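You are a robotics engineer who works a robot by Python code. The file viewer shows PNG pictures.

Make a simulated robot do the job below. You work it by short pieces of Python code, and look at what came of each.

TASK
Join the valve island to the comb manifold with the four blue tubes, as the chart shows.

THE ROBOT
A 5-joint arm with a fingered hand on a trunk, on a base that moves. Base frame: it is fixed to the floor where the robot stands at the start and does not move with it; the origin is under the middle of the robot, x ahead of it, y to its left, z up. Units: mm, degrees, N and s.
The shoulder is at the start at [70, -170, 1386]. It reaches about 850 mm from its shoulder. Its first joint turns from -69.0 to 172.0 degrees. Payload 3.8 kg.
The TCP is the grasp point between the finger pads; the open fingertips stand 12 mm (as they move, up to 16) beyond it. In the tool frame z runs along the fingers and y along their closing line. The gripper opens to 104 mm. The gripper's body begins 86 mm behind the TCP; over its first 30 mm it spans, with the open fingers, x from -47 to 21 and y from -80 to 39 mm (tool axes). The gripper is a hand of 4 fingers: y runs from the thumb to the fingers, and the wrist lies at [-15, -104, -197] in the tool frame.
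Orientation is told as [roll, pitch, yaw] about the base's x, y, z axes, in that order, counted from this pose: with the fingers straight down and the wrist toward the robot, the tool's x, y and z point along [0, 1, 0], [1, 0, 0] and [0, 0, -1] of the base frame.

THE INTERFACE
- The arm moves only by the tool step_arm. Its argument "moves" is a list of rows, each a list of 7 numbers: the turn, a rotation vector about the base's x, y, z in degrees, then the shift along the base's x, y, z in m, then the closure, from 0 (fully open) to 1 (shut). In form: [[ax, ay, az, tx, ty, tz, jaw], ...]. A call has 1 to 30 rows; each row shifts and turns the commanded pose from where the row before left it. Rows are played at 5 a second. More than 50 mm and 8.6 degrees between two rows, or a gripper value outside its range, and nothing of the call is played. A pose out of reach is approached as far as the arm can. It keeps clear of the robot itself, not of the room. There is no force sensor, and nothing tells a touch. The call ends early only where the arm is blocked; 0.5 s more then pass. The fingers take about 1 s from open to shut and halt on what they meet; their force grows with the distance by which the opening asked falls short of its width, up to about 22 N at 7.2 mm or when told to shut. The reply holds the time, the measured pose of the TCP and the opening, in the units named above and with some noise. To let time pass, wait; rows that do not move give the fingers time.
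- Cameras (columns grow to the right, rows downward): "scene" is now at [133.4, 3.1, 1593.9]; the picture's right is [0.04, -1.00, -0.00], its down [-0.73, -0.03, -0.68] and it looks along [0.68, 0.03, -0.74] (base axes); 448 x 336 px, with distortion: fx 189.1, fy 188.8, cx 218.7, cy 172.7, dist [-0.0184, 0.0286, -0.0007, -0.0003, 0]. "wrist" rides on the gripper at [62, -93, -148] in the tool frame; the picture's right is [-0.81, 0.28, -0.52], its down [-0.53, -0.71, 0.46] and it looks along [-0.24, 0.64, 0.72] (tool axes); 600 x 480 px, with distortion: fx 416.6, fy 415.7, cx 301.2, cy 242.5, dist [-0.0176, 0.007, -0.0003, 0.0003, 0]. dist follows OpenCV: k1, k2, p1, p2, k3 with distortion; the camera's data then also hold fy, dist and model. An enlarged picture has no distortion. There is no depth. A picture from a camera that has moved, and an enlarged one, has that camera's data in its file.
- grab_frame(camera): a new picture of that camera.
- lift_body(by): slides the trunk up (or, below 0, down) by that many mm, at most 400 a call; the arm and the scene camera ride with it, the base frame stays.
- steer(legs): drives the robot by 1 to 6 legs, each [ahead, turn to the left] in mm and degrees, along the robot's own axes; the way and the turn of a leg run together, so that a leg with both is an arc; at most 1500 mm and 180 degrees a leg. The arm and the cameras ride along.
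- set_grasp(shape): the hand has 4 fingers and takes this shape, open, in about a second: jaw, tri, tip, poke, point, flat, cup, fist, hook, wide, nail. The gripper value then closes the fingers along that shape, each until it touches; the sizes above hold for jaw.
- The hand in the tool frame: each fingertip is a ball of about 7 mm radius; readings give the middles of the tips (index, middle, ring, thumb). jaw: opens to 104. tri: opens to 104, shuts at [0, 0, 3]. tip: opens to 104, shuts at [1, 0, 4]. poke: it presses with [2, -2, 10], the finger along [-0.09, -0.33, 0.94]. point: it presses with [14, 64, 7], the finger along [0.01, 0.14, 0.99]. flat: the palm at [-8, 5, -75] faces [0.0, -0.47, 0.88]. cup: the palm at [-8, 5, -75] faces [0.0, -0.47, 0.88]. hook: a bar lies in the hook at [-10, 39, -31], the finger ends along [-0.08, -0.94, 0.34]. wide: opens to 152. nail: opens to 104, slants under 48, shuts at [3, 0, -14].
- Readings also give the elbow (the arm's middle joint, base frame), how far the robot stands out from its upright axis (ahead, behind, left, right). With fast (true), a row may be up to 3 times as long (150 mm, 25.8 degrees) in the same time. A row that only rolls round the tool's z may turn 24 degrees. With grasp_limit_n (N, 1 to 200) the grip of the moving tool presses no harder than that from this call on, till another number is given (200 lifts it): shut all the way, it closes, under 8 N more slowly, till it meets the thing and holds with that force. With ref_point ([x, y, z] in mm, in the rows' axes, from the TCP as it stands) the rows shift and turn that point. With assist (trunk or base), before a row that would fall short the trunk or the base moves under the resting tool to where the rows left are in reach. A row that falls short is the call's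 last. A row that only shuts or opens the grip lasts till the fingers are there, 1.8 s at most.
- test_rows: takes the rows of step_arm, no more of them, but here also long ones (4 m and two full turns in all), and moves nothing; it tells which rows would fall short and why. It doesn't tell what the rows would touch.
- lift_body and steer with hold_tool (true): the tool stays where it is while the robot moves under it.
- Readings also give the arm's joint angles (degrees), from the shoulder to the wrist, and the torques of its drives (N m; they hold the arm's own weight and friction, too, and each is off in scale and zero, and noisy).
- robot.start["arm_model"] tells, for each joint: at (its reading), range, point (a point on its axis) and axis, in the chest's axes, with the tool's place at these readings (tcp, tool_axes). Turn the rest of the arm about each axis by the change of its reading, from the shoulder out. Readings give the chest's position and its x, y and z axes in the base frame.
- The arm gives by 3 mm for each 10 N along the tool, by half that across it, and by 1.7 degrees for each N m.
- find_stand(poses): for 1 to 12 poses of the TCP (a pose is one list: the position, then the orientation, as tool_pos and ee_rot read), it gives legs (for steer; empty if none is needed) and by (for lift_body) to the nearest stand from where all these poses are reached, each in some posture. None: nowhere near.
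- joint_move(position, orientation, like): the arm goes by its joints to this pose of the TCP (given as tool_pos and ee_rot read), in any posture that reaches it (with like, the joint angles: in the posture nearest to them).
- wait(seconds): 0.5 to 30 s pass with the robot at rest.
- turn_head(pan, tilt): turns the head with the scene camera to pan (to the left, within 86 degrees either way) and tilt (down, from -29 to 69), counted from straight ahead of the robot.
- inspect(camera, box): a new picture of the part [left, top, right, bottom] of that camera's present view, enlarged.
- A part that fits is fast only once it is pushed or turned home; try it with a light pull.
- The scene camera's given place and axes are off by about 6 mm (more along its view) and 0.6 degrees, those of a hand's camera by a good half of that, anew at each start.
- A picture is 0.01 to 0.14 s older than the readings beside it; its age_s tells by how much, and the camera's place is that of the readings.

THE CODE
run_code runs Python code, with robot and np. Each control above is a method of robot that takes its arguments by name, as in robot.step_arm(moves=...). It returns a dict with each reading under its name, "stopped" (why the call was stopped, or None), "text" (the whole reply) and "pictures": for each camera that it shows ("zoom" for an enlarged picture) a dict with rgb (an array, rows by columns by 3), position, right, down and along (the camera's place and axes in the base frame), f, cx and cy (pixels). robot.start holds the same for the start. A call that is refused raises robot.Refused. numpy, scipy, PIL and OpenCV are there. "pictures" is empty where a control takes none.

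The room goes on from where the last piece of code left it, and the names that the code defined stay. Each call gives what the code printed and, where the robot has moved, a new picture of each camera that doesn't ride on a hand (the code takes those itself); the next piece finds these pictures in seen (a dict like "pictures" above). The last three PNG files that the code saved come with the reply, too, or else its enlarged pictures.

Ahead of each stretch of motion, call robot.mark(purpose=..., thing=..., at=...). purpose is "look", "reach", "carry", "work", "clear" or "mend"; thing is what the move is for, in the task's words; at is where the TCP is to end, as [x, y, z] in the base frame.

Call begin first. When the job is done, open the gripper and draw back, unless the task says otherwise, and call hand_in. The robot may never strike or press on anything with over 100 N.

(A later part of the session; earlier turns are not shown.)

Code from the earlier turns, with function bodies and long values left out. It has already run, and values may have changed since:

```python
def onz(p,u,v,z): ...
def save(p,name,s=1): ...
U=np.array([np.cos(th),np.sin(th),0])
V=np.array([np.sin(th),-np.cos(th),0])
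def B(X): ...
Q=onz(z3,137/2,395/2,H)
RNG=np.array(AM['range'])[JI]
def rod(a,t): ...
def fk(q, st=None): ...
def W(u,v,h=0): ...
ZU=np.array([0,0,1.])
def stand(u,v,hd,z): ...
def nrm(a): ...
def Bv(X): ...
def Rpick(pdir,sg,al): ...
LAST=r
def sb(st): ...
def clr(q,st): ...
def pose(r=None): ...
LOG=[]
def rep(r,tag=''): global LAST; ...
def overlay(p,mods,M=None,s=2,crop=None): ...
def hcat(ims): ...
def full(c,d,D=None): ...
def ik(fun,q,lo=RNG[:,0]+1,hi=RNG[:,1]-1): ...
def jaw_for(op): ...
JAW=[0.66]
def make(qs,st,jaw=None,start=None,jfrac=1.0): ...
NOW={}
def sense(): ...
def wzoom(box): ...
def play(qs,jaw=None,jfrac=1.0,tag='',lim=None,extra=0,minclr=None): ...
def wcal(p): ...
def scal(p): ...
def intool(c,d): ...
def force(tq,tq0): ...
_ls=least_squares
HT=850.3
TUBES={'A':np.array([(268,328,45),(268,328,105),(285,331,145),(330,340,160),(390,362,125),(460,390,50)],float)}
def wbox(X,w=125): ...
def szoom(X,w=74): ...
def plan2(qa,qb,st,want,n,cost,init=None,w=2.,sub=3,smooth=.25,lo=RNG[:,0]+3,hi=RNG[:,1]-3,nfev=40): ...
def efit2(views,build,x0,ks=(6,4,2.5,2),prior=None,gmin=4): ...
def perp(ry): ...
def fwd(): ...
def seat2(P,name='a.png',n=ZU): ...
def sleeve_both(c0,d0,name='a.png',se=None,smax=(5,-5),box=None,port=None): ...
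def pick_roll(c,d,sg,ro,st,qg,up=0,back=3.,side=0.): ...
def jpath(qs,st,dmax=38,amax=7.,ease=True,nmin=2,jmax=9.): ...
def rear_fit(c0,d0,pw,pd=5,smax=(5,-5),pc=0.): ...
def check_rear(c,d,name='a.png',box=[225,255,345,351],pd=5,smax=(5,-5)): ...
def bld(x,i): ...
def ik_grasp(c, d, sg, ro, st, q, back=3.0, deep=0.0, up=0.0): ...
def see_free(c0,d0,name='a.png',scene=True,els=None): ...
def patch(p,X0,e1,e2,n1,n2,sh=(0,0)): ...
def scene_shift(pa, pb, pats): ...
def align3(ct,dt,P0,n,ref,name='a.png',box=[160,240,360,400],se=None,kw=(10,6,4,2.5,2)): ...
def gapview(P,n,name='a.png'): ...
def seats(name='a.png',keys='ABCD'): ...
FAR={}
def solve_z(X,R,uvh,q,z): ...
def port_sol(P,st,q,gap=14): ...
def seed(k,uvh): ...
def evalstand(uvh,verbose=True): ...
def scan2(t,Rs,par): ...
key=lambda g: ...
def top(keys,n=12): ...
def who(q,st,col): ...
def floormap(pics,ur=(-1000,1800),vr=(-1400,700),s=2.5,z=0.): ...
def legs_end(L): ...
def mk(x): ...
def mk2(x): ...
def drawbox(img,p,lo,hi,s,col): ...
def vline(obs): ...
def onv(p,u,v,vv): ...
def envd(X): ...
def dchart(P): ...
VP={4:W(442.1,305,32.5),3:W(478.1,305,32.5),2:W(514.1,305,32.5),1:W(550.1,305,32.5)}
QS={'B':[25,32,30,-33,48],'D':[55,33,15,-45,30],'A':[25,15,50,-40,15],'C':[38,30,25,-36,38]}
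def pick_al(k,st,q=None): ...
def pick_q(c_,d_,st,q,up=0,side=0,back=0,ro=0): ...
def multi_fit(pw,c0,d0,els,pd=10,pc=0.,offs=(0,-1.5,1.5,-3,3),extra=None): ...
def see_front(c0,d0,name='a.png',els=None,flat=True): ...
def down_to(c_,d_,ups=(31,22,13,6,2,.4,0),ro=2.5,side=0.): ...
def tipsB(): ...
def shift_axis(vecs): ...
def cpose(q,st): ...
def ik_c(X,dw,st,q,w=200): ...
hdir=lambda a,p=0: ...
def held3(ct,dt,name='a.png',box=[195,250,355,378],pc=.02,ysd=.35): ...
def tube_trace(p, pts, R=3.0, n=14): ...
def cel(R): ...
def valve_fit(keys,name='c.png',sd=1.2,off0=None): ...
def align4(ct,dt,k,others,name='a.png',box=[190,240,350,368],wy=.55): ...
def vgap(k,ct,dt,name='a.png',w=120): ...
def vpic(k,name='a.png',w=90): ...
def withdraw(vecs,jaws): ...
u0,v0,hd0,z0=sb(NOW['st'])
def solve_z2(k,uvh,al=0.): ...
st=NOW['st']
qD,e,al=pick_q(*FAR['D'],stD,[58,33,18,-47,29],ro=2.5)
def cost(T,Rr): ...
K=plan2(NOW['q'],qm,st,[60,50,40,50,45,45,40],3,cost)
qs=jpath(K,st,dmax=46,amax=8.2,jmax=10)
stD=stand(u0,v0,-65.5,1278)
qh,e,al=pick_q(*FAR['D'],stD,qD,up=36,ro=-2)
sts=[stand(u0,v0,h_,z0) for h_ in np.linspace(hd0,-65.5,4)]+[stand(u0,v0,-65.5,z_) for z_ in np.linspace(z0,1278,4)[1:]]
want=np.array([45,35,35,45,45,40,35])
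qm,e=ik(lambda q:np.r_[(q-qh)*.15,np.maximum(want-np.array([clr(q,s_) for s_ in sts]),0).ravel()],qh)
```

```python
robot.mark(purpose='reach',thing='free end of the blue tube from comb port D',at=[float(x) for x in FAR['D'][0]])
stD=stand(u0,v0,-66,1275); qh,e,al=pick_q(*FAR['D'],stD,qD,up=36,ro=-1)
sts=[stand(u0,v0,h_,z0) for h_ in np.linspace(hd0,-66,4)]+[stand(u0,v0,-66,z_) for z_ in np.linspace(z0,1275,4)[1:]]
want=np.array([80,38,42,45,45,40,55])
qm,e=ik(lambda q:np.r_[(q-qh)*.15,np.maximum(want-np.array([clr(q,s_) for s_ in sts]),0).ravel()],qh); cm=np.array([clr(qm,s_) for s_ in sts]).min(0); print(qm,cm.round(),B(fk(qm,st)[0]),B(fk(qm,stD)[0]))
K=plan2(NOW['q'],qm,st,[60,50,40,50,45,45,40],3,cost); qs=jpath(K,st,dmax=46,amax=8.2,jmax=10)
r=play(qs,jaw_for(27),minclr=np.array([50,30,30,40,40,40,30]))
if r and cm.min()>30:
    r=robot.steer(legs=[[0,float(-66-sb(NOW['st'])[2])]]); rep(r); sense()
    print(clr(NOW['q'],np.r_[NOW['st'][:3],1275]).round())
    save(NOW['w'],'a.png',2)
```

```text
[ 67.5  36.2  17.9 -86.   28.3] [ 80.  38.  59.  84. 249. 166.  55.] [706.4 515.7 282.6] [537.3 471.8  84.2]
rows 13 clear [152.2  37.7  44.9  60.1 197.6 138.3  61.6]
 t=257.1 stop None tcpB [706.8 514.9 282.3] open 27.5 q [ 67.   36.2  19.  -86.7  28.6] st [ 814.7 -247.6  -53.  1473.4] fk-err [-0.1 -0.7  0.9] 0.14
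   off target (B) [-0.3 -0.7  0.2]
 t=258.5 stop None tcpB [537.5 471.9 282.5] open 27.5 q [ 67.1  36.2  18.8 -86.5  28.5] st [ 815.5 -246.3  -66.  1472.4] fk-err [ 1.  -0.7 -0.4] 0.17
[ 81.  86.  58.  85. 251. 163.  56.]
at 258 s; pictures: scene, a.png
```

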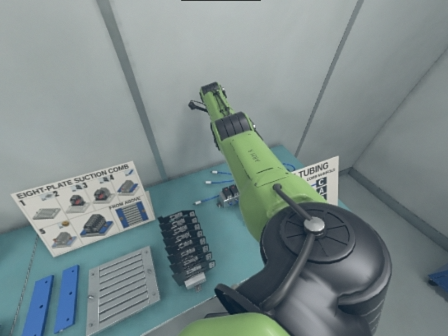

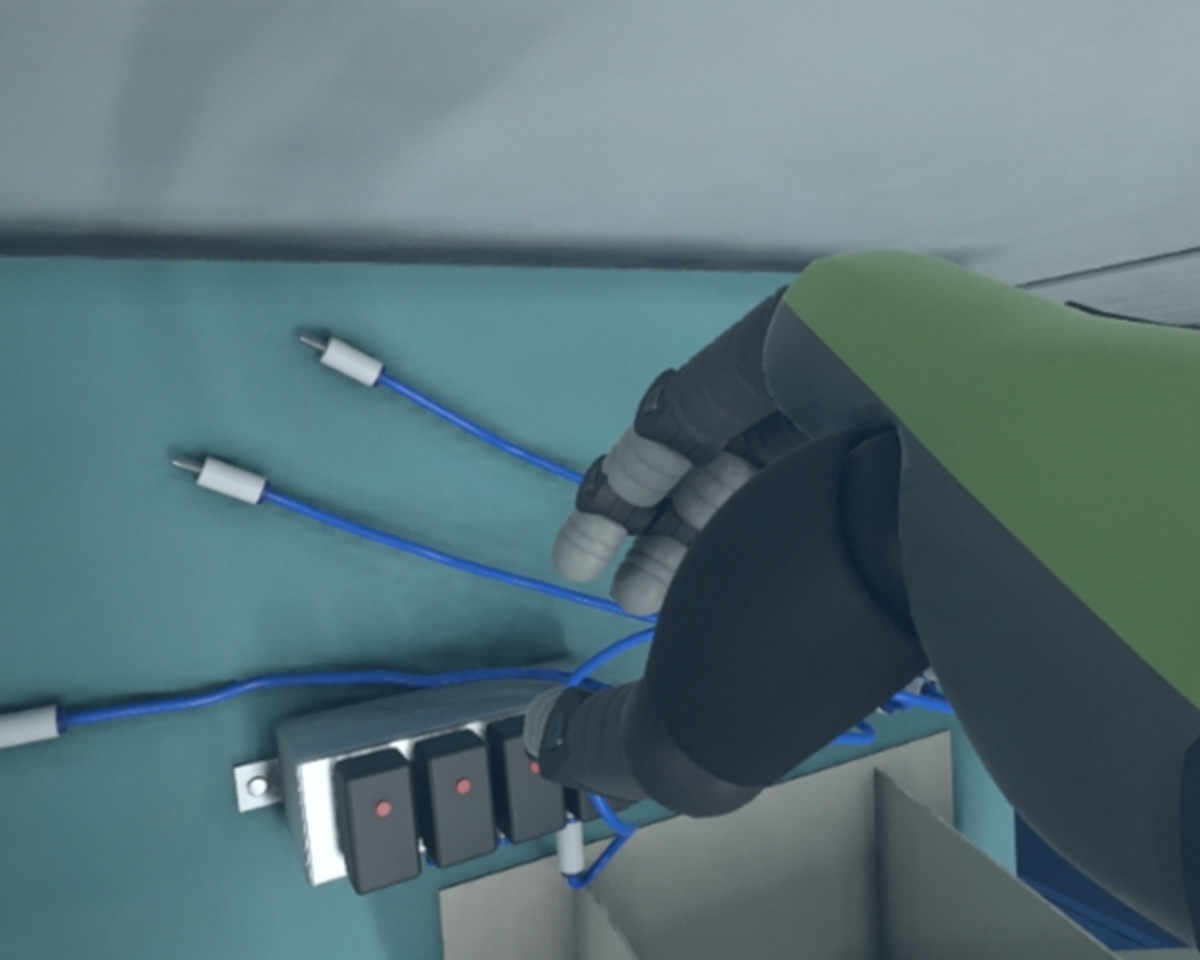

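```python
def far_fit(k,cam='wrist',uv=None):
    c0,d0=FAR[k]
    if uv is not None: c0=onz(wcal(NOW['w']),uv[0],uv[1],HT+7)
    p_=wcal(wzoom(wbox(c0,100))) if cam=='wrist' else scal(szoom(c0)); p_['ks']=1.5
    els=[('side',7,-12.5,12.5,16),('rim',6.9,14,-70,70,9),('rim',6.9,-14,-70,70,9),('side',3,18,25.5,6)]
    bl=lambda x,i:(els,np.r_[x[:2],HT+7],hdir(x[2])); best=None
    for a_ in (-6,0,6):
        x,M,e=efit2([p_],bl,np.r_[c0[:2],np.degrees(np.arctan2(d0@V,d0@U))+a_],ks=(14,9,6,4,2.5,2))
        if best is None or e[0]<best[0]: best=(e[0],x)
    _,c_,d_=bl(best[1],0); print(k,cam,B(c_),'heading %.1f'%best[1][2],best[0],'was',B(FAR[k][0])); FAR[k]=(c_,d_); return overlay(p_,[full(c_,d_)],None,1)
save(hcat([far_fit('D',uv=(176,181)),far_fit('C',uv=(116,240))]),'a.png')
u0,v0,hd0,z0=sb(NOW['st'])
for z_ in (1255,1265,1275,1285,1295):
    s_=stand(u0,v0,hd0,z_); q,e,al=pick_q(*FAR['D'],s_,qD,ro=2); print(z_,q.round(),'e %.1f al %.1f'%(e,al),clr(q,s_).round())
```

```text
D wrist [523.6 562.8  -2.7] heading 30.5 0.24 was [524.4 560.2  -2.7]
C wrist [587.2 507.2  -2.7] heading 27.5 0.18 was [587.9 503.9  -2.7]
1255 [ 52.  35.  28. -51.  32.] e 0.0 al -1.3 [ 14.  24.  30.  74. 274.  98.  52.]
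1265 [ 53.  34.  25. -48.  32.] e 0.0 al -0.6 [ 14.  25.  33.  76. 273. 106.  52.]
1275 [ 54.  34.  19. -44.  32.] e 0.0 al 0.3 [ 14.  25.  37.  78. 271. 117.  52.]
1285 [ 59.  34.   8. -36.  30.] e 0.3 al 2.2 [ 14.  26.  50.  82. 268. 137.  51.]
1295 [ 58.  34.   8. -35.  31.] e 3.3 al 2.5 [ 15.  28.  51.  81. 266. 140.  49.]
at 258 s; pictures: a.png
```

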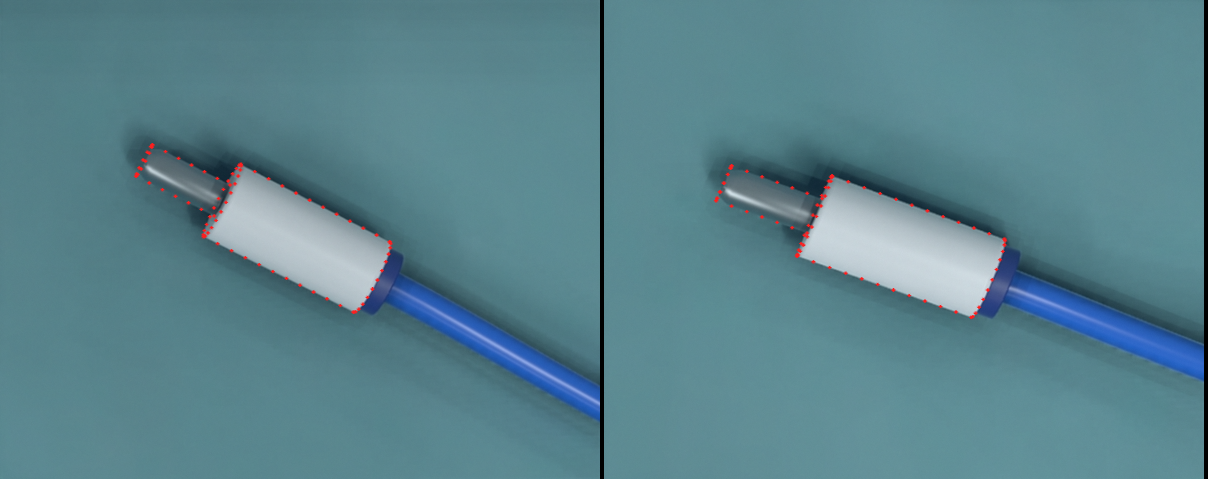

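```python
print(clr(NOW['q'],np.r_[NOW['st'][:3],1268]).round())
r=robot.lift_body(by=float(1268-NOW['st'][3])); rep(r); sense(); st=NOW['st']
qh,e,al=pick_q(*FAR['D'],st,qD,up=34,ro=0); print(qh,e,al)
K=plan2(NOW['q'],qh,st,[45,24,33,45,45,40,40],2,cost); qs=jpath(K,st,dmax=36,amax=7,jmax=9)
r=play(qs,minclr=np.array([35,20,25,40,40,40,25]))
c,d=see_front(*FAR['D']); d=nrm(d*[1,1,0]); print(LAST['fingertips'])
```

```text
[ 74.  86.  54.  83. 248. 158.  50.]
 t=261.4 stop None tcpB [537.6 470.1  79.5] open 27.5 q [ 67.1  36.2  18.6 -86.3  28.6] st [ 815.4 -248.2  -66.  1271.6] fk-err [ 1.1 -0.6  0.8] 0.28
[ 55.9  35.   25.4 -53.8  29.4] 2.000000024117845e-06 -1.7508704235365111
rows 7 clear [ 47.   23.2  35.3  87.6 250.4 121.8  51.8]
 t=263.7 stop None tcpB [521.1 563.4  35.6] open 27.5 q [ 56.5  35.   24.  -53.   29.5] st [ 815.2 -247.8  -66.  1271.5] fk-err [-0.5  0.8  0.7] 0.09
   off target (B) [-1.2  1.  -1.5]
wrist [523.1 562.   -2.1] [0.864, 0.504, 0.007] 0.3 70
[[8.7, 19.6, 4.4], [-9.0, 20.9, 3.6], [-24.7, -7.5, -55.2], [-1.0, -20.6, 3.3]]
at 264 s; pictures: scene, a.png
```

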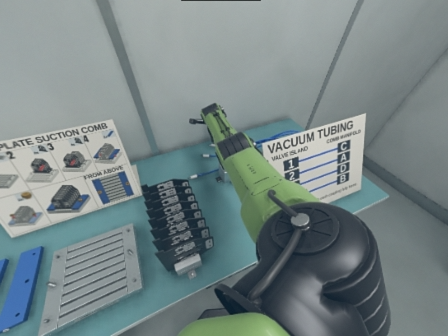

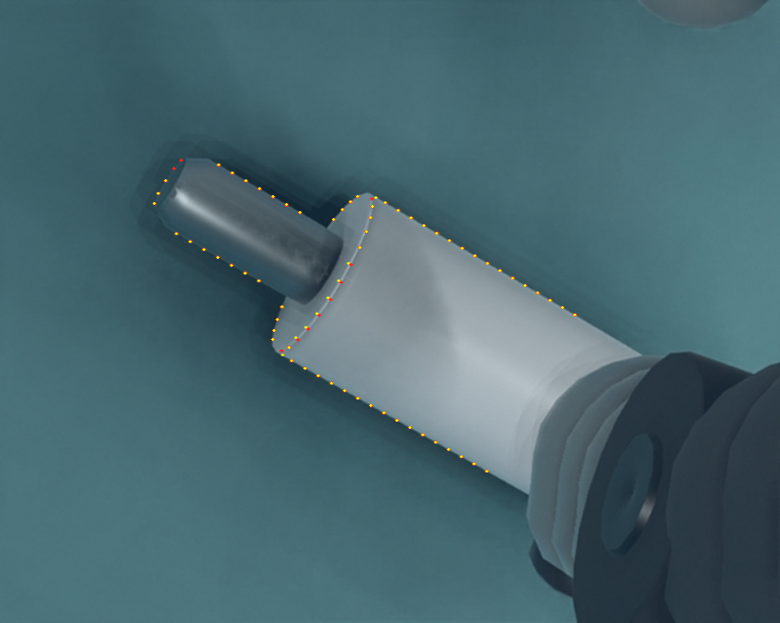

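```python
import inspect as _i
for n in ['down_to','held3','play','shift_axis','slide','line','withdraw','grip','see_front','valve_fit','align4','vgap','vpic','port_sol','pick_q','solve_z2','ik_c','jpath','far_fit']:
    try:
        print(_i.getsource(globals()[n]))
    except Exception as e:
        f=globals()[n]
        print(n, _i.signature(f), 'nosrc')
rep()
print(c,d,B(c))
```

```text
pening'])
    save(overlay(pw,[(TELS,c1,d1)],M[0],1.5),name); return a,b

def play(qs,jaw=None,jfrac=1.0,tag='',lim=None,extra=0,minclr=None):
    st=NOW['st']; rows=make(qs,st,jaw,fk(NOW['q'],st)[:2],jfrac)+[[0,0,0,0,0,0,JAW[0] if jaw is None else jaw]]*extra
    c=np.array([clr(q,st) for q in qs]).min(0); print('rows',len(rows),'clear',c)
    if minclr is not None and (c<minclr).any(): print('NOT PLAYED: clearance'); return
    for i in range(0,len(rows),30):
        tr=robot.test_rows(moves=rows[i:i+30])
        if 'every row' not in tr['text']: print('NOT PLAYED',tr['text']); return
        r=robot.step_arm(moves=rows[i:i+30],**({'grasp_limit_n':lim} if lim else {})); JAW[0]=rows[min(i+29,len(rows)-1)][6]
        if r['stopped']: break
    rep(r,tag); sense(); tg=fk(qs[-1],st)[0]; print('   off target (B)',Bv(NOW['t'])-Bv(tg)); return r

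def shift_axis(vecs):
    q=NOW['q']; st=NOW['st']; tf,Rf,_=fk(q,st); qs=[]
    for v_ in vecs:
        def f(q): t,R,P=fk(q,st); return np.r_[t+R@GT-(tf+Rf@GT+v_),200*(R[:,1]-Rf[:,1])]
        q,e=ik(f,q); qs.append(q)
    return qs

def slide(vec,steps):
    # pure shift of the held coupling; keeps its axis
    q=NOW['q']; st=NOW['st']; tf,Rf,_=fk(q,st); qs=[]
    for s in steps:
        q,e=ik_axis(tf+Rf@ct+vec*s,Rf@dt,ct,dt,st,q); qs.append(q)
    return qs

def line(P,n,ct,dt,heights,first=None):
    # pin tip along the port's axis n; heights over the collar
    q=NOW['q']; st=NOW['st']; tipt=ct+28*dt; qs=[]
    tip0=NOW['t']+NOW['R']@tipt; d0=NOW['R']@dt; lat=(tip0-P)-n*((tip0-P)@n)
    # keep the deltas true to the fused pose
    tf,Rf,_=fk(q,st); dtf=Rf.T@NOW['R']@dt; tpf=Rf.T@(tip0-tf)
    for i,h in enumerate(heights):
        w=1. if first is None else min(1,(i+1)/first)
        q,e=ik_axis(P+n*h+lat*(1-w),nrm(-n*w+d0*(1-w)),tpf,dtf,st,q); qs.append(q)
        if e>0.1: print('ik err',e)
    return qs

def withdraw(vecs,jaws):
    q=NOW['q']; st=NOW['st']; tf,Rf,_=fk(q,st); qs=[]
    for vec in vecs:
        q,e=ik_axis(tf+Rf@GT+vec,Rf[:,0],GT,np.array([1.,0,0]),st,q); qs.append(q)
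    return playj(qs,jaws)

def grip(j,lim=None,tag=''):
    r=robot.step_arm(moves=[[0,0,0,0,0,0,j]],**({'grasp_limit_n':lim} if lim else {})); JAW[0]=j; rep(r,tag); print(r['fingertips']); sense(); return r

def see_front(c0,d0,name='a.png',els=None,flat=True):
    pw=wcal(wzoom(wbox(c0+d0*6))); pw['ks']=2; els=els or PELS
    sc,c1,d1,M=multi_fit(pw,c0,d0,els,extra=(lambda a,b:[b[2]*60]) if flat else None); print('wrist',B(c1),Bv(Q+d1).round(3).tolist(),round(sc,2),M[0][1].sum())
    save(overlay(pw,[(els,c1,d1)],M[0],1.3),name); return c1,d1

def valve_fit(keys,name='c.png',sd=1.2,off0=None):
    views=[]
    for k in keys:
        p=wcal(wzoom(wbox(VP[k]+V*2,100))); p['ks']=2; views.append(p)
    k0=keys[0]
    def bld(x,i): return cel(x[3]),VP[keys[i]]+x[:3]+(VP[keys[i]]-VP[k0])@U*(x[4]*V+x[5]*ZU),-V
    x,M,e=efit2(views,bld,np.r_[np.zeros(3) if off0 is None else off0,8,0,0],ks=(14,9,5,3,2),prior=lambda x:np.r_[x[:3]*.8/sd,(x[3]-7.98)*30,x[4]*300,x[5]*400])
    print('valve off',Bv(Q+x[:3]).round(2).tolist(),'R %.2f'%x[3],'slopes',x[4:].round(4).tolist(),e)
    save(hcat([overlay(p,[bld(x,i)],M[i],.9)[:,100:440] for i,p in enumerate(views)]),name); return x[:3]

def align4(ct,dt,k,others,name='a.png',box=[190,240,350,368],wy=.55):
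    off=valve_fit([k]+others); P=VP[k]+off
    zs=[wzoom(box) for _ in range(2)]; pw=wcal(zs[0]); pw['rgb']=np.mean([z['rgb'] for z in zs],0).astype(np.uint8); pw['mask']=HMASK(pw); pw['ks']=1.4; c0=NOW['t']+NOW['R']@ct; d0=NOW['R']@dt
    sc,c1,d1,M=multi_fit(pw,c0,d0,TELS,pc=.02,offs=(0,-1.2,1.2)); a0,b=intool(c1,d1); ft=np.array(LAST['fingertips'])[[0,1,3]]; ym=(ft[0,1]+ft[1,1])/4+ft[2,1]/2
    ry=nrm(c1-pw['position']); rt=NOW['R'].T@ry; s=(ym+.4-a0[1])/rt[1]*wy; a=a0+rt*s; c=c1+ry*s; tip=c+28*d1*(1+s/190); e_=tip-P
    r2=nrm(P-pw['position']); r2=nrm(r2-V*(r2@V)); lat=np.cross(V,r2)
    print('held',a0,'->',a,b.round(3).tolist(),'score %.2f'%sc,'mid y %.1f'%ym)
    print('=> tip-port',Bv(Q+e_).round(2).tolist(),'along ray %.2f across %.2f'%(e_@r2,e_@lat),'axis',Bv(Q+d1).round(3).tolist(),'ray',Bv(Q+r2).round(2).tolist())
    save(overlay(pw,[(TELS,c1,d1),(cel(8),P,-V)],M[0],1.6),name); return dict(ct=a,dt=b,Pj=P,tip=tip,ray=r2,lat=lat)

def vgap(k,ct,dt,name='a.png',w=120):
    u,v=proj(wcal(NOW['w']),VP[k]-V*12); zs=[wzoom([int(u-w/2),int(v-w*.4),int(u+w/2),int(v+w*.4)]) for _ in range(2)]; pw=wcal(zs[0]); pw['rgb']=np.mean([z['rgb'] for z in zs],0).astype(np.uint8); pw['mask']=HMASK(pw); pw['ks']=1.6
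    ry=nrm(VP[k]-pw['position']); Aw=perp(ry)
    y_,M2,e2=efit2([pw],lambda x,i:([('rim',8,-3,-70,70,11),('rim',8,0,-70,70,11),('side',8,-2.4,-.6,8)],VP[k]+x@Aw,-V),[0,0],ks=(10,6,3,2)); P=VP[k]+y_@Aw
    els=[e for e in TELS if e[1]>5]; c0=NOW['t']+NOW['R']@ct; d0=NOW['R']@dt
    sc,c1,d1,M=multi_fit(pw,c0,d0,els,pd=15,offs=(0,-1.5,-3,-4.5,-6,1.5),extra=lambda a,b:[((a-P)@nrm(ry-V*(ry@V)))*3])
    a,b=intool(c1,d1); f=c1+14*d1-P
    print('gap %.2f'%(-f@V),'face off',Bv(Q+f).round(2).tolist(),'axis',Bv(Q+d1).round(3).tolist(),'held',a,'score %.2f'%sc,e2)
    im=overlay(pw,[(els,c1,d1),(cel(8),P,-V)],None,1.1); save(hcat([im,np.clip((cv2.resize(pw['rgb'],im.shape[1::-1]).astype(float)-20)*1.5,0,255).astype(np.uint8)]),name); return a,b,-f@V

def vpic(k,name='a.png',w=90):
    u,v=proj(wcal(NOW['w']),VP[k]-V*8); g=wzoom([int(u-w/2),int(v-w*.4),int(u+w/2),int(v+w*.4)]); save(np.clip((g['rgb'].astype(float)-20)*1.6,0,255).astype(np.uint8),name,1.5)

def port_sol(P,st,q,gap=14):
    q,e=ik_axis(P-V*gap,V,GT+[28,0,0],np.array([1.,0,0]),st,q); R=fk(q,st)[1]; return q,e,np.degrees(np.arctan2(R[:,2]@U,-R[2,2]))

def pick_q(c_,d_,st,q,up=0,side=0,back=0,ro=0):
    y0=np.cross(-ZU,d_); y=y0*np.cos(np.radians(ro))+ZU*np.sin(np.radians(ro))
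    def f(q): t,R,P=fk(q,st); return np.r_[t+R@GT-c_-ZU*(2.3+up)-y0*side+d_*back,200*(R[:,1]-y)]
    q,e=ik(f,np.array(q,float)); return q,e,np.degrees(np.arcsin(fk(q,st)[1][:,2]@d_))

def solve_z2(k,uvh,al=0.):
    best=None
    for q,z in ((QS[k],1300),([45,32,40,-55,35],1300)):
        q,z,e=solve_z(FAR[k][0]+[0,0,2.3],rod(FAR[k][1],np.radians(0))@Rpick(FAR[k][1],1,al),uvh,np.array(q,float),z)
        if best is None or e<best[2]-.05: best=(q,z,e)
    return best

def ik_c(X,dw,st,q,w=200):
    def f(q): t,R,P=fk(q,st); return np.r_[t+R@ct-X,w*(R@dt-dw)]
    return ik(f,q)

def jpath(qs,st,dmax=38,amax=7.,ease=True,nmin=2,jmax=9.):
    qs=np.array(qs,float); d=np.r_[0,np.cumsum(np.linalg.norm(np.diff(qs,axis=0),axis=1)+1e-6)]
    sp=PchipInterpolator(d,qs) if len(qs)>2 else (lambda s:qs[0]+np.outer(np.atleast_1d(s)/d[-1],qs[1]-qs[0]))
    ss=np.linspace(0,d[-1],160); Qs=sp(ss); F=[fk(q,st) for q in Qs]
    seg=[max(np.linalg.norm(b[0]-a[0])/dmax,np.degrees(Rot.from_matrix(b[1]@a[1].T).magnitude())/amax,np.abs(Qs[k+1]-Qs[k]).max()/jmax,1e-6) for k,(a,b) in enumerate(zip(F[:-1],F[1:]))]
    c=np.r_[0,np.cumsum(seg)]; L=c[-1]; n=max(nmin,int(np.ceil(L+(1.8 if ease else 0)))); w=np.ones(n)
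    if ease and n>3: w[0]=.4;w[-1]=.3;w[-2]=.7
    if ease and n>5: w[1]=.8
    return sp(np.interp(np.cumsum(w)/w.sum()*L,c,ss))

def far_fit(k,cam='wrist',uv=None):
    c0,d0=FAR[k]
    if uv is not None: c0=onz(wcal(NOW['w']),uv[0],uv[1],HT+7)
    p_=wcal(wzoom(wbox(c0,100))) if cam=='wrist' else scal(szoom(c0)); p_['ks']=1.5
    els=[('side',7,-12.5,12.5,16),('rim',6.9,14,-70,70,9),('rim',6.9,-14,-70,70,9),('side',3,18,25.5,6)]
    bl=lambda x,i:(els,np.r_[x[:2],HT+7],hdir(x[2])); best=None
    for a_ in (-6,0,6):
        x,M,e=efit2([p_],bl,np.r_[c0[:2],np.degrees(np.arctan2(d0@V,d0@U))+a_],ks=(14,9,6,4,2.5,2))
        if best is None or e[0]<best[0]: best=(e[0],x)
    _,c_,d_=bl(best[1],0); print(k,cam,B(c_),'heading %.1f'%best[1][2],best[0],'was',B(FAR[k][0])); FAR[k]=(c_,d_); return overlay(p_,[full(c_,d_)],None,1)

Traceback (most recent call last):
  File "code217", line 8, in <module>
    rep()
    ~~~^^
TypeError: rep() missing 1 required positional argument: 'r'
at 264 s; pictures: none, as the robot has not moved
```

```python
print(B(c),Bv(Q+d),NOW['q'],B(NOW['t']))
```

```text
[523.1 562.   -2.1] [0.9 0.5 0. ] [ 56.7  35.   23.5 -52.7  29.3] [520.4 562.6  36. ]
at 264 s; pictures: none, as the robot has not moved
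```

```python
sense(); save(NOW['w']['rgb'],'a.png',1.5)
s=robot.grab_frame(camera='scene'); save(s['pictures']['scene']['rgb'],'b.png',2)
print(LAST.keys())
```

```text
dict_keys(['stopped', 'text', 'time', 'tool_pos', 'ee_rot', 'opening', 'shape', 'fingertips', 'joint angles', 'joint torques', 'elbow', "joints allow a turn about the tool's z of", 'trunk travel left (down, up)', 'robot x, y, heading', 'stands out', 'chest position', 'chest axes', 'head pan, tilt', 'pictures'])
at 264 s; pictures: a.png, b.png
```

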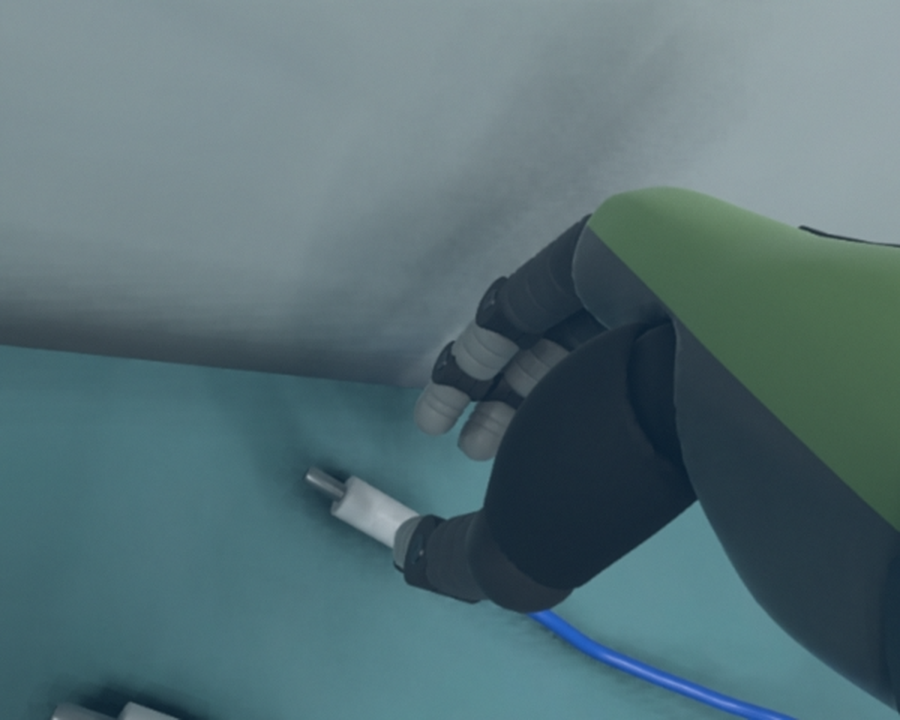

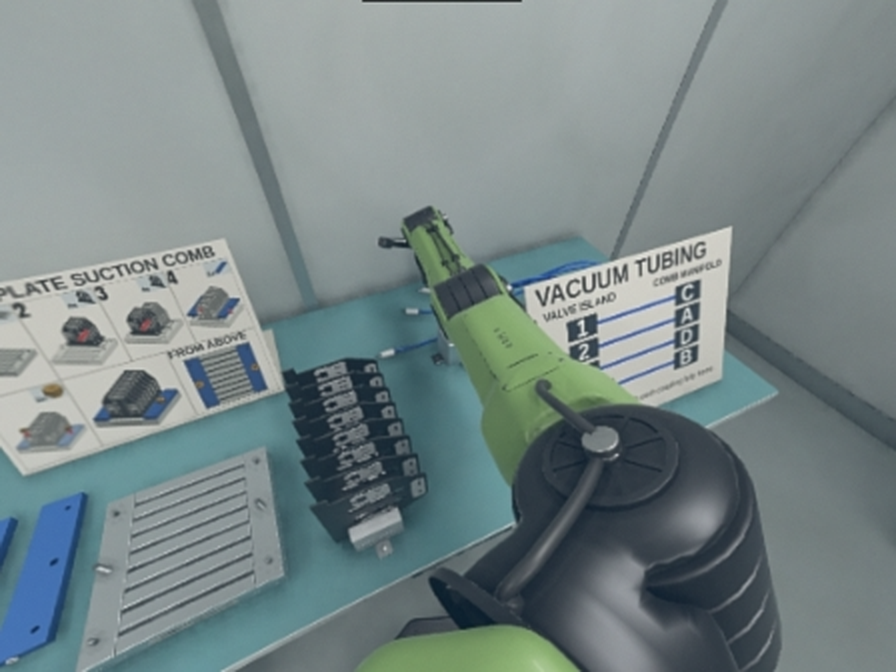

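```python
TQa=np.array(LAST['joint torques'])
qs=down_to(c,d,ups=(31,22,13,6,2,.7,.4),ro=2.0)
play(qs)
print(tipsB(), force(LAST['joint torques'],TQa))
a,b=held3(*intool(c,d))
```

```text
al -0.1
rows 7 clear [ 14.3  23.2  33.6  77.3 271.1 112.2  51.1]
 t=265.5 stop None tcpB [522.  560.    5.4] open 27.5 q [ 54.   34.3  21.5 -46.   31.2] st [ 814.  -249.3  -66.  1269.8] fk-err [-1.6 -0.2 -1.4] 0.14
   off target (B) [ 0.2 -1.2  0.8]
[[518.8543218595288, 580.8966456025325, 0.7587723399294646], [502.9129239936996, 573.1118713393533, 1.7017059296831576], [530.6563073161897, 541.2481146849713, 0.5416655460294351]] [ 1.1 -0.3  0.7]
sleeve in tool [1.7 0.8 7. ] with tips [2.  0.2 6.1] [1.0, 0.013, 0.005] score 0.28 delta 2.6 tips [[8.7, 19.6, 4.4], [-9.0, 20.9, 3.6], [-1.0, -20.6, 3.3]] mid y -0.2 opening 27.5
at 265 s; pictures: scene, a.png
```

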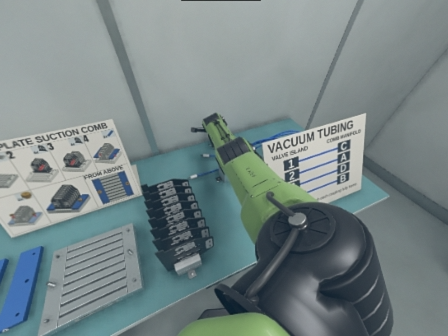

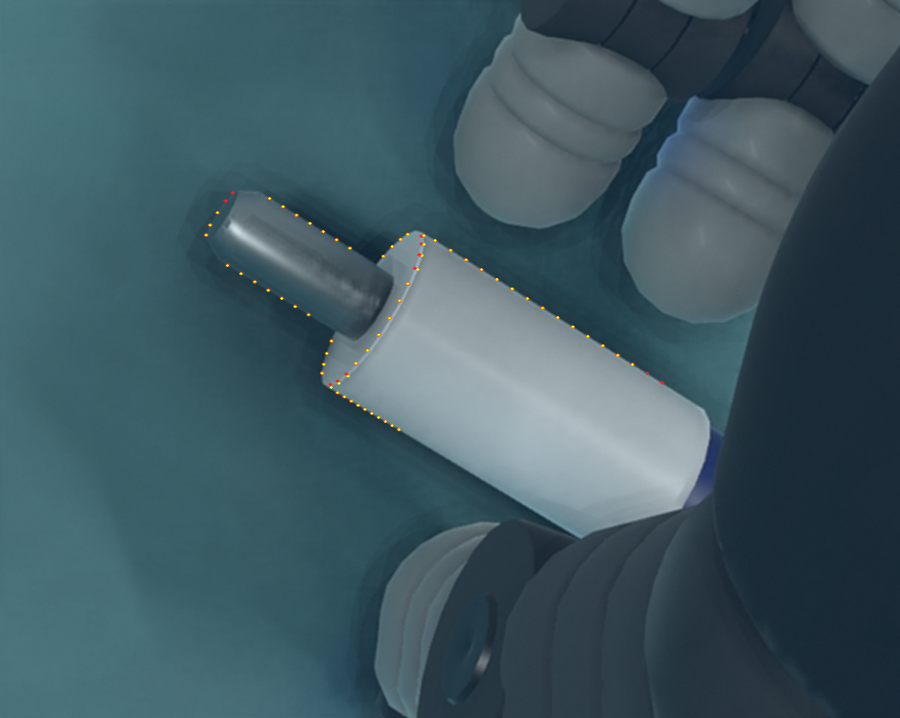

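```python
for L_ in LOG[-32:]:
    t,R=pose(L_); ft=np.array(L_['fingertips'])[[0,1,3]]
    print('%.1f'%L_['time'],L_['shape'],L_['opening'],B(t),[round(B(t+R@f)[2],1) for f in ft],ft[:,1],ft[:,2])
```

```text
194.5 tip 11.7 [156.  328.1  54.5] [np.float64(51.7), np.float64(74.7), np.float64(58.7)] [ 10.7  -3.4 -11.7] [  2.9 -59.5   1.5]
195.5 tip 11.6 [155.8 330.9  59.9] [np.float64(57.0), np.float64(81.2), np.float64(59.4)] [ 10.7  -3.4 -10.8] [  2.9 -59.5   0.5]
197.4 tip 23.6 [109.8 335.8  94. ] [np.float64(93.2), np.float64(112.9), np.float64(92.8)] [ 19.3  -3.7 -19.6] [  3.8 -48.1   2.9]
199.3 tip 23.6 [110.1 335.7  94.2] [np.float64(93.4), np.float64(113.0), np.float64(93.0)] [ 19.3  -4.  -19.6] [  3.8 -47.8   2.9]
205.1 tip 23.6 [444.6 199.4 522. ] [np.float64(532.6), np.float64(549.2), np.float64(506.8)] [ 19.3  -4.  -19.6] [  3.8 -47.8   2.9]
213.5 tip 23.6 [686.9  22.6 520.3] [np.float64(530.9), np.float64(547.4), np.float64(505.1)] [ 19.3  -4.  -19.6] [  3.8 -47.8   2.9]
219.6 tip 23.6 [767.4 521.  518.9] [np.float64(529.5), np.float64(546.0), np.float64(503.7)] [ 19.3  -4.  -19.6] [  3.8 -47.8   2.9]
221.6 tip 23.6 [767.3 521.2 518.7] [np.float64(529.3), np.float64(545.9), np.float64(503.5)] [ 19.3  -4.  -19.6] [  3.8 -47.8   2.9]
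222.5 tri 95.7 [767.3 521.2 518.7] [np.float64(558.5), np.float64(547.7), np.float64(478.0)] [ 58.5  51.9 -58.2] [3.4 5.  1.9]
223.9 tri 98.2 [768.6 521.3 552.8] [np.float64(593.1), np.float64(587.0), np.float64(511.5)] [ 58.   58.3 -59.3] [2.6 4.1 1.7]
230.8 tri 28.6 [552.2 445.7  41. ] [np.float64(35.7), np.float64(37.2), np.float64(37.8)] [ 21.5  21.5 -22.4] [4.4 4.7 3.2]
232.5 tri 28.6 [548.2 445.1   2.7] [np.float64(-0.4), np.float64(-1.4), np.float64(-1.5)] [ 21.5  21.5 -22.4] [4.4 4.7 3.2]
233.8 tri 10.7 [548.4 445.2   3. ] [np.float64(-0.6), np.float64(-1.2), np.float64(-0.9)] [ 10.2  11.6 -15.6] [4.4 4.4 3.2]
234.6 tri 9.4 [546.9 444.3   3.4] [np.float64(1.2), np.float64(-0.7), np.float64(0.3)] [ 10.1  11.  -11.2] [3.  4.3 2.6]
235.9 tri 9.4 [548.3 447.9  34. ] [np.float64(31.2), np.float64(30.4), np.float64(30.9)] [ 10.1  11.  -11.2] [3.  4.3 2.6]
238.0 tri 8.4 [474.3 395.5 141.5] [np.float64(140.7), np.float64(140.1), np.float64(136.4)] [ 10.1   9.6 -11.9] [3.  3.3 2.8]
239.4 tri 7.6 [549.1 430.6 142.6] [np.float64(140.9), np.float64(141.0), np.float64(137.4)] [  9.8  10.6 -12.6] [3.9 3.7 2.7]
242.1 tri 7.4 [449.4 264.5  78.4] [np.float64(79.1), np.float64(77.9), np.float64(71.0)] [  9.5  10.6 -12.3] [2.3 3.7 3.9]
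243.8 tri 7.4 [442.3 262.8  38.5] [np.float64(37.2), np.float64(37.5), np.float64(31.7)] [  8.6  10.6 -12.3] [3.6 3.7 3.9]
245.0 tri 7.4 [442.6 273.1  41.8] [np.float64(40.3), np.float64(41.3), np.float64(34.9)] [  8.6  10.6 -12.3] [3.6 3.7 3.9]
246.1 tri 7.4 [441.4 278.6  42.1] [np.float64(40.6), np.float64(41.4), np.float64(36.5)] [  8.6  10.6 -11.3] [3.6 3.7 2.9]
247.0 tri 6.3 [439.6 283.2  42.4] [np.float64(41.4), np.float64(41.4), np.float64(35.8)] [  9.   10.3 -11.9] [3.1 3.9 3.8]
248.2 tri 6.2 [441.5 290.5  43.9] [np.float64(42.8), np.float64(42.8), np.float64(39.7)] [  9.   10.3 -10.6] [3.1 3.9 1.8]
248.8 tri 6.3 [441.1 292.4  42.4] [np.float64(41.3), np.float64(41.3), np.float64(38.0)] [  9.   10.3 -11.4] [3.1 3.9 1.9]
250.0 tri 6.3 [441.9 289.7  42.2] [np.float64(41.1), np.float64(41.1), np.float64(37.4)] [  9.8  10.3 -11.4] [3.4 3.9 2.2]
250.7 tri 6.3 [443.4 289.   43.1] [np.float64(42.4), np.float64(42.0), np.float64(37.3)] [ 10.1  10.3 -11. ] [3.  3.9 3.3]
253.5 tri 23.5 [464.5 283.2 139.8] [np.float64(142.3), np.float64(143.0), np.float64(129.7)] [ 18.1  18.2 -19.2] [4.5 4.3 3. ]
257.1 tri 27.5 [706.8 514.9 282.3] [np.float64(268.0), np.float64(271.2), np.float64(289.0)] [ 19.6  20.9 -20.6] [4.4 3.6 3.3]
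258.5 tri 27.5 [537.5 471.9 282.5] [np.float64(268.2), np.float64(271.5), np.float64(289.1)] [ 19.6  20.9 -20.6] [4.4 3.6 3.3]
261.4 tri 27.5 [537.6 470.1  79.5] [np.float64(65.2), np.float64(68.5), np.float64(86.1)] [ 19.6  20.9 -20.6] [4.4 3.6 3.3]
263.7 tri 27.5 [521.1 563.4  35.6] [np.float64(31.0), np.float64(32.2), np.float64(32.4)] [ 19.6  20.9 -20.6] [4.4 3.6 3.3]
265.5 tri 27.5 [522.  560.    5.4] [np.float64(1.6), np.float64(2.5), np.float64(1.4)] [ 19.6  20.9 -20.6] [4.4 3.6 3.3]
at 265 s; pictures: none, as the robot has not moved
```

```python
qs=shift_axis([-ZU*1.6]); st=NOW['st']
rows=make(qs,st,None,fk(NOW['q'],st)[:2])+[[0,0,0,0,0,0,JAW[0]],[0,0,0,0,0,0,1.0]]
r=robot.step_arm(moves=rows,grasp_limit_n=12); JAW[0]=1.0; rep(r); print(r['fingertips']); sense()
print(tipsB(), force(LAST['joint torques'],TQa))
a,b=held3(a,b)
```

```text
t=267.2 stop None tcpB [521.9 560.4   2.8] open 8.3 q [ 54.1  34.2  21.1 -45.7  31.2] st [ 814.2 -249.4  -66.  1269.8] fk-err [-0.9  1.1 -0.3] 0.13
[[8.8, 7.4, 4.6], [-7.8, 9.8, 3.6], [-25.4, -7.1, -58.0], [0.1, -14.5, 3.1]]
[[525.5367408889808, 570.7197806432059, -1.6063453019088456], [509.99545924427736, 564.4425883914134, -0.4293056789373395], [529.017805881128, 547.3791396105187, -0.8021918938545696]] [ 0.7 -1.3  2.5]
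sleeve in tool [-23.6  51.6  89.9] with tips [-4.4 18.9 36.2] [0.98, -0.158, -0.121] score 0.76 delta 32.7 tips [[8.8, 7.4, 4.6], [-7.8, 9.8, 3.6], [0.1, -14.5, 3.1]] mid y -2.9 opening 8.3
at 267 s; pictures: scene, a.png
```

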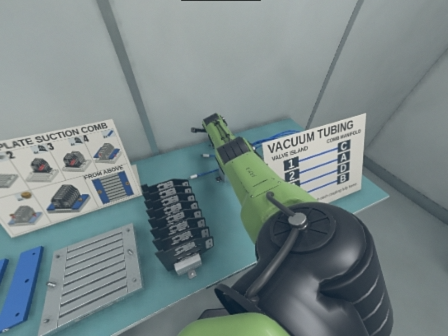

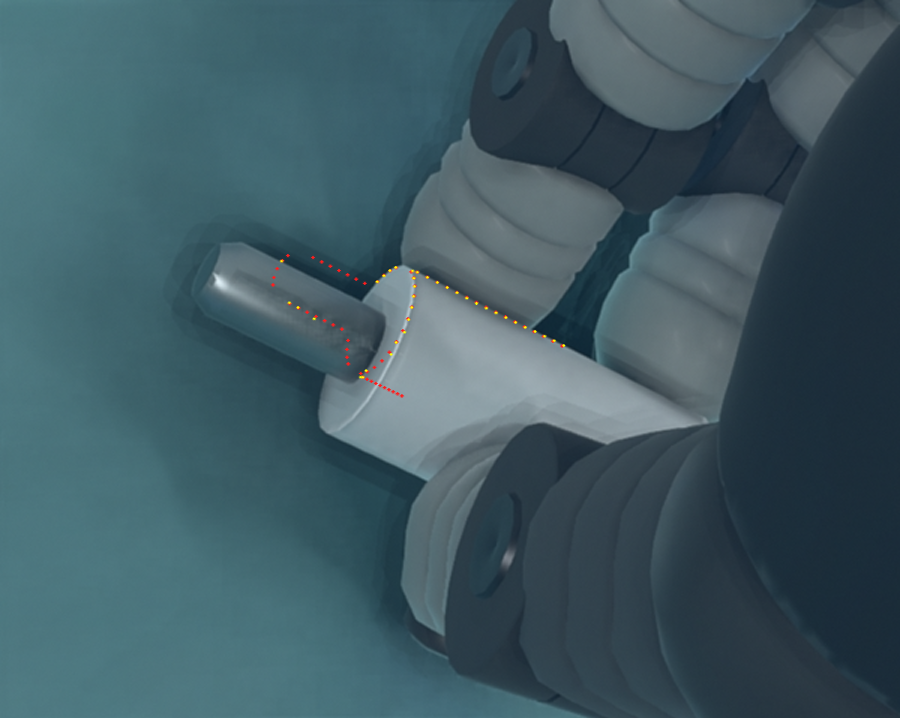

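```python
a,b=held3(np.array([2.,-3,4.5]),nrm(np.array([1,-.08,0.])))
```

```text
sleeve in tool [ 1.5 -2.3  5.3] with tips [ 1.7 -2.7  4.7] [0.995, -0.099, -0.022] score 0.33 delta 1.2 tips [[8.8, 7.4, 4.6], [-7.8, 9.8, 3.6], [0.1, -14.5, 3.1]] mid y -2.9 opening 8.3
at 267 s; pictures: a.png
```

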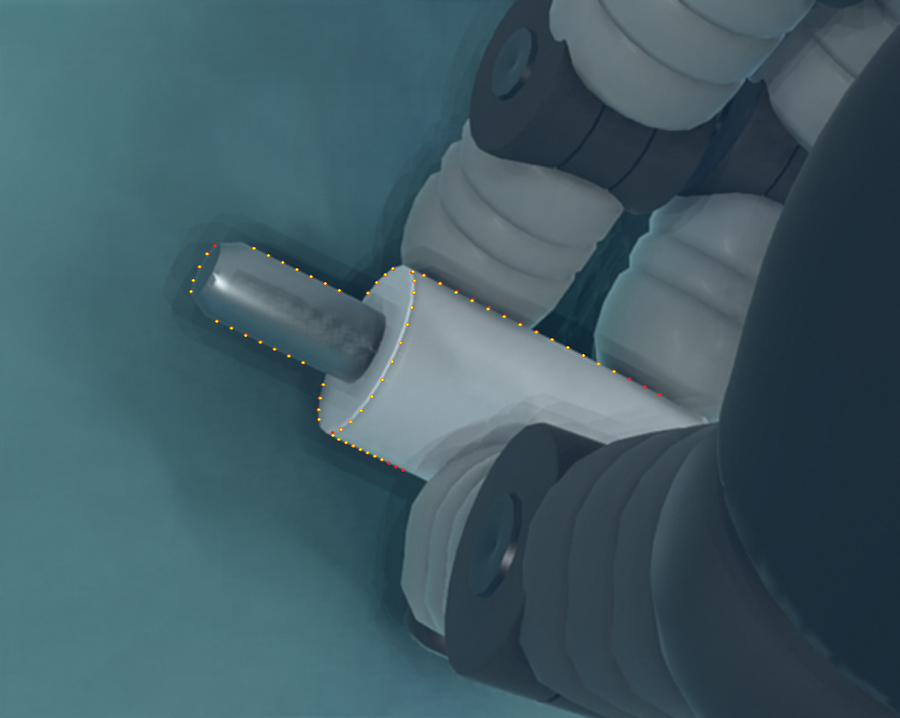

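```python
ct,dt=np.array([2.2,-.5,5.5]),np.array([1.,0,0])
for k,L_ in TUBES.items(): print(k,np.round(L_).tolist(), np.linalg.norm(np.diff(L_,axis=0),axis=1).sum())
st=NOW['st']; print(sb(st))
for X,a_ in [((515,545,35),32),((500,500,55),35),((480,470,60),35),((460,450,60),30),((460,450,60),45),((440,440,60),30),((480,470,40),35),((480,470,90),35)]:
    q,e=ik_c(W(*X),hdir(a_),st,NOW['q']); R=fk(q,st)[1]
    print(X,a_,q.round(0),'%.2f'%e,clr(q,st).round(0),'tool z',Bv(Q+R[:,2]).round(2))
for hd in (-66,-64,-62,-60):
  for z in (1380,1420,1470):
    s2=stand(814.2,-249.4,hd,z); q,e,al=port_sol(VP[3],s2,np.array([-5,40,80,-90,115.]),gap=10); print(hd,z,q.round(0),'%.2f'%e,'al %.1f'%al,clr(q,s2).round(0))
print(RNG)
```

```text
A [[268.0, 328.0, 45.0], [268.0, 328.0, 105.0], [285.0, 331.0, 145.0], [330.0, 340.0, 160.0], [390.0, 362.0, 125.0], [460.0, 390.0, 50.0]] 331.0531397084179
B [[232.0, 328.0, 45.0], [232.0, 328.0, 100.0], [255.0, 345.0, 125.0], [330.0, 385.0, 105.0], [420.0, 405.0, 85.0], [465.0, 395.0, 85.0], [458.0, 360.0, 90.0], [446.0, 320.0, 88.0], [430.0, 285.0, 55.0], [436.0, 255.0, 32.0]] 487.5668377595101
C [[196.0, 328.0, 45.0], [196.0, 328.0, 105.0], [215.0, 338.0, 138.0], [270.0, 358.0, 135.0], [350.0, 395.0, 105.0], [450.0, 440.0, 45.0], [540.0, 480.0, -5.0]] 486.53145562990096
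D [[160.0, 328.0, 45.0], [160.0, 328.0, 105.0], [180.0, 340.0, 135.0], [240.0, 375.0, 120.0], [330.0, 440.0, 50.0], [430.0, 510.0, -5.0]] 434.19167789178516
[ 814.2 -249.4  -66.  1269.8]
(515, 545, 35) 32 [ 70.  36.   3. -48.  24.] 0.14 [ 47.  36.  62. 125. 266. 170.  64.] tool z [ 0.1 -0.1 -1. ]
(500, 500, 55) 35 [ 73.  39.   3. -63.  23.] 12.89 [ 62.  64.  65. 105. 235. 192.  60.] tool z [ 0.1 -0.3 -0.9]
(480, 470, 60) 35 [ 73.  41.   3. -69.  21.] 23.00 [ 66.  85.  61.  83. 207. 203.  43.] tool z [ 0.1 -0.4 -0.9]
(460, 450, 60) 30 [ 73.  43.   3. -71.  14.] 32.25 [ 67.  98.  57.  66. 187. 210.  31.] tool z [ 0.1 -0.4 -0.9]
(460, 450, 60) 45 [ 73.  43.   3. -72.  28.] 24.92 [ 66. 105.  53.  69. 174. 211.  27.] tool z [ 0.2 -0.4 -0.9]
(440, 440, 60) 30 [ 73.  45.   3. -72.  12.] 35.76 [ 68. 107.  51.  57. 167. 216.  27.] tool z [ 0.1 -0.5 -0.9]
(480, 470, 40) 35 [ 71.  40.   3. -66.  22.] 25.11 [ 47.  85.  53.  80. 202. 192.  33.] tool z [ 0.1 -0.3 -0.9]
(480, 470, 90) 35 [ 77.  42.   3. -73.  18.] 18.67 [ 96.  86.  73.  89. 216. 220.  59.] tool z [ 0.2 -0.4 -0.9]
-66 1380 [  -3.   39.   92. -105.  110.] 0.00 al -5.6 [ 51. 282.  17.  39. 154. 119.   7.]
-66 1420 [ -3.  37.  85. -98. 110.] 0.00 al -2.9 [ 50. 282.  20.  39. 152. 130.   6.]
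-66 1470 [ -1.  34.  74. -88. 110.] 0.00 al 0.5 [ 49. 282.  13.  40. 150. 143.   4.]
-64 1380 [  -5.   41.   92. -106.  113.] 0.00 al -7.9 [ 52. 282.  20.  39. 156. 110.   7.]
-64 1420 [ -5.  38.  85. -98. 113.] 0.00 al -5.0 [ 51. 282.  22.  39. 154. 121.   6.]
-64 1470 [ -3.  35.  75. -88. 113.] 0.00 al -1.4 [ 50. 282.  18.  39. 151. 136.   5.]
-62 1380 [  -7.   42.   92. -107.  115.] 0.00 al -10.2 [ 53. 282.  23.  38. 158. 101.   8.]
-62 1420 [ -7.  39.  85. -99. 115.] 0.00 al -7.2 [ 52. 282.  25.  39. 156. 113.   7.]
-62 1470 [ -5.  36.  75. -89. 115.] 0.00 al -3.3 [ 50. 282.  24.  39. 153. 128.   6.]
-60 1380 [ -10.   43.   92. -107.  118.] 0.00 al -12.6 [ 52. 282.  27.  38. 158.  92.   9.]
-60 1420 [  -9.   40.   85. -100.  118.] 0.00 al -9.3 [ 53. 282.  28.  38. 157. 104.   8.]
-60 1470 [ -6.  37.  75. -89. 117.] 0.00 al -5.3 [ 51. 282.  26.  39. 154. 120.   6.]
[[ -66.  170.]
 [ -23.  147.]
 [   2.  144.]
 [-115.  115.]
 [-172.  172.]]
at 267 s; pictures: none, as the robot has not moved
```

```python
def soft(X,a_,st,q0,want=(20,25,30,25,20,30,0),wa=60,wz=120,wq=.15):
    def f(q):
        t,R,P=fk(q,st); dd=R@dt
        return np.r_[t+R@ct-X,wa*(dd-hdir(a_))[:2],wz*dd[2],3*np.maximum(np.array(want)-clr(q,st),0),wq*(q-q0)]
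    s=_ls(f,np.clip(q0,RNG[:,0]+3.1,RNG[:,1]-3.1),bounds=(RNG[:,0]+3,RNG[:,1]-3)); return s.x
def show(q,st,tag=''):
    t,R,P=fk(q,st); dd=Bv(Q+R@dt); print(tag,'q',q.round(0),'X',B(t+R@ct).round(0),'head %.0f pitch %.0f'%(np.degrees(np.arctan2(dd[1],dd[0])),np.degrees(np.arcsin(dd[2]))),'clr',clr(q,st).round(0),'z',Bv(Q+R[:,2]).round(2),'span %.0f'%np.linalg.norm(B(t+R@(ct-14*dt))-[160,328,70]))
show(NOW['q'],st,'now')
for X,a_ in [((515,545,35),32),((500,500,55),35),((480,470,60),35),((460,470,60),30),((450,500,50),30),((470,520,45),30)]:
    q=soft(W(*X),a_,st,NOW['q']); show(q,st,str(X))
    for hd,z in ((-66,1470),(-62,1470)): show(q,stand(814.2,-249.4,hd,z),'   ')
```

```text
now q [ 54.  34.  21. -46.  31.] X [524. 560.  -3.] head 30 pitch -0 clr [ 14.  27.  36.  76. 271. 113.  49.] z [-0.  0. -1.] span 424
(515, 545, 35) q [ 68.  36.   7. -51.  26.] X [515. 545.  35.] head 33 pitch -0 clr [ 47.  35.  56. 126. 266. 162.  64.] z [ 0.1 -0.1 -1. ] span 404
    q [ 68.  36.   7. -51.  26.] X [515. 545. 235.] head 33 pitch -0 clr [247.  35. 221. 221. 353. 294. 214.] z [ 0.1 -0.1 -1. ] span 434
    q [ 68.  36.   7. -51.  26.] X [571. 564. 235.] head 29 pitch -0 clr [247.  15. 235. 234. 399. 246. 244.] z [ 0.1 -0.1 -1. ] span 489
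(500, 500, 55) q [ 72.  39.   5. -65.  26.] X [500. 502.  55.] head 39 pitch -3 clr [ 61.  67.  61. 103. 231. 188.  59.] z [ 0.1 -0.3 -0.9] span 369
    q [ 72.  39.   5. -65.  26.] X [500. 502. 255.] head 39 pitch -3 clr [262.  67. 239. 215. 330. 320. 200.] z [ 0.1 -0.3 -0.9] span 412
    q [ 72.  39.   5. -65.  26.] X [553. 522. 255.] head 35 pitch -3 clr [262.  45. 250. 229. 372. 283. 222.] z [ 0.1 -0.3 -0.9] span 463
(480, 470, 60) q [ 72.  41.   5. -71.  24.] X [480. 473.  61.] head 40 pitch -7 clr [ 64.  90.  56.  81. 201. 198.  38.] z [ 0.2 -0.4 -0.9] span 338
    q [ 72.  41.   5. -71.  24.] X [480. 473. 261.] head 40 pitch -7 clr [264.  90. 240. 202. 309. 324. 185.] z [ 0.2 -0.4 -0.9] span 389
    q [ 72.  41.   5. -71.  24.] X [531. 495. 261.] head 36 pitch -7 clr [264.  66. 249. 215. 348. 302. 204.] z [ 0.1 -0.4 -0.9] span 438
(460, 470, 60) q [ 72.  42.   5. -69.  20.] X [460. 473.  61.] head 37 pitch -7 clr [ 65.  89.  51.  79. 191. 203.  42.] z [ 0.1 -0.4 -0.9] span 320
    q [ 72.  42.   5. -69.  20.] X [460. 473. 261.] head 37 pitch -7 clr [265.  89. 238. 203. 301. 338. 182.] z [ 0.1 -0.4 -0.9] span 373
    q [ 72.  42.   5. -69.  20.] X [511. 496. 261.] head 33 pitch -7 clr [265.  65. 247. 218. 339. 314. 204.] z [ 0.1 -0.4 -0.9] span 422
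(450, 500, 50) q [ 70.  42.   5. -59.  22.] X [450. 502.  50.] head 37 pitch -5 clr [ 59.  70.  43. 100. 200. 195.  45.] z [ 0.1 -0.2 -1. ] span 325
    q [ 70.  42.   5. -59.  22.] X [450. 502. 251.] head 37 pitch -5 clr [259.  70. 227. 213. 306. 350. 194.] z [ 0.1 -0.2 -1. ] span 372
    q [ 70.  42.   5. -59.  22.] X [503. 526. 251.] head 33 pitch -5 clr [259.  45. 238. 225. 345. 311. 215.] z [ 0.1 -0.2 -1. ] span 423
(470, 520, 45) q [ 69.  40.   5. -54.  23.] X [470. 522.  45.] head 35 pitch -3 clr [ 55.  55.  47. 114. 224. 184.  54.] z [ 0.1 -0.2 -1. ] span 353
    q [ 69.  40.   5. -54.  23.] X [470. 521. 245.] head 35 pitch -3 clr [256.  55. 225. 217. 323. 337. 203.] z [ 0.1 -0.2 -1. ] span 393
    q [ 69.  40.   5. -54.  23.] X [525. 544. 245.] head 31 pitch -3 clr [256.  31. 238. 230. 365. 289. 225.] z [ 0.  -0.2 -1. ] span 446
at 267 s; pictures: none, as the robot has not moved
```

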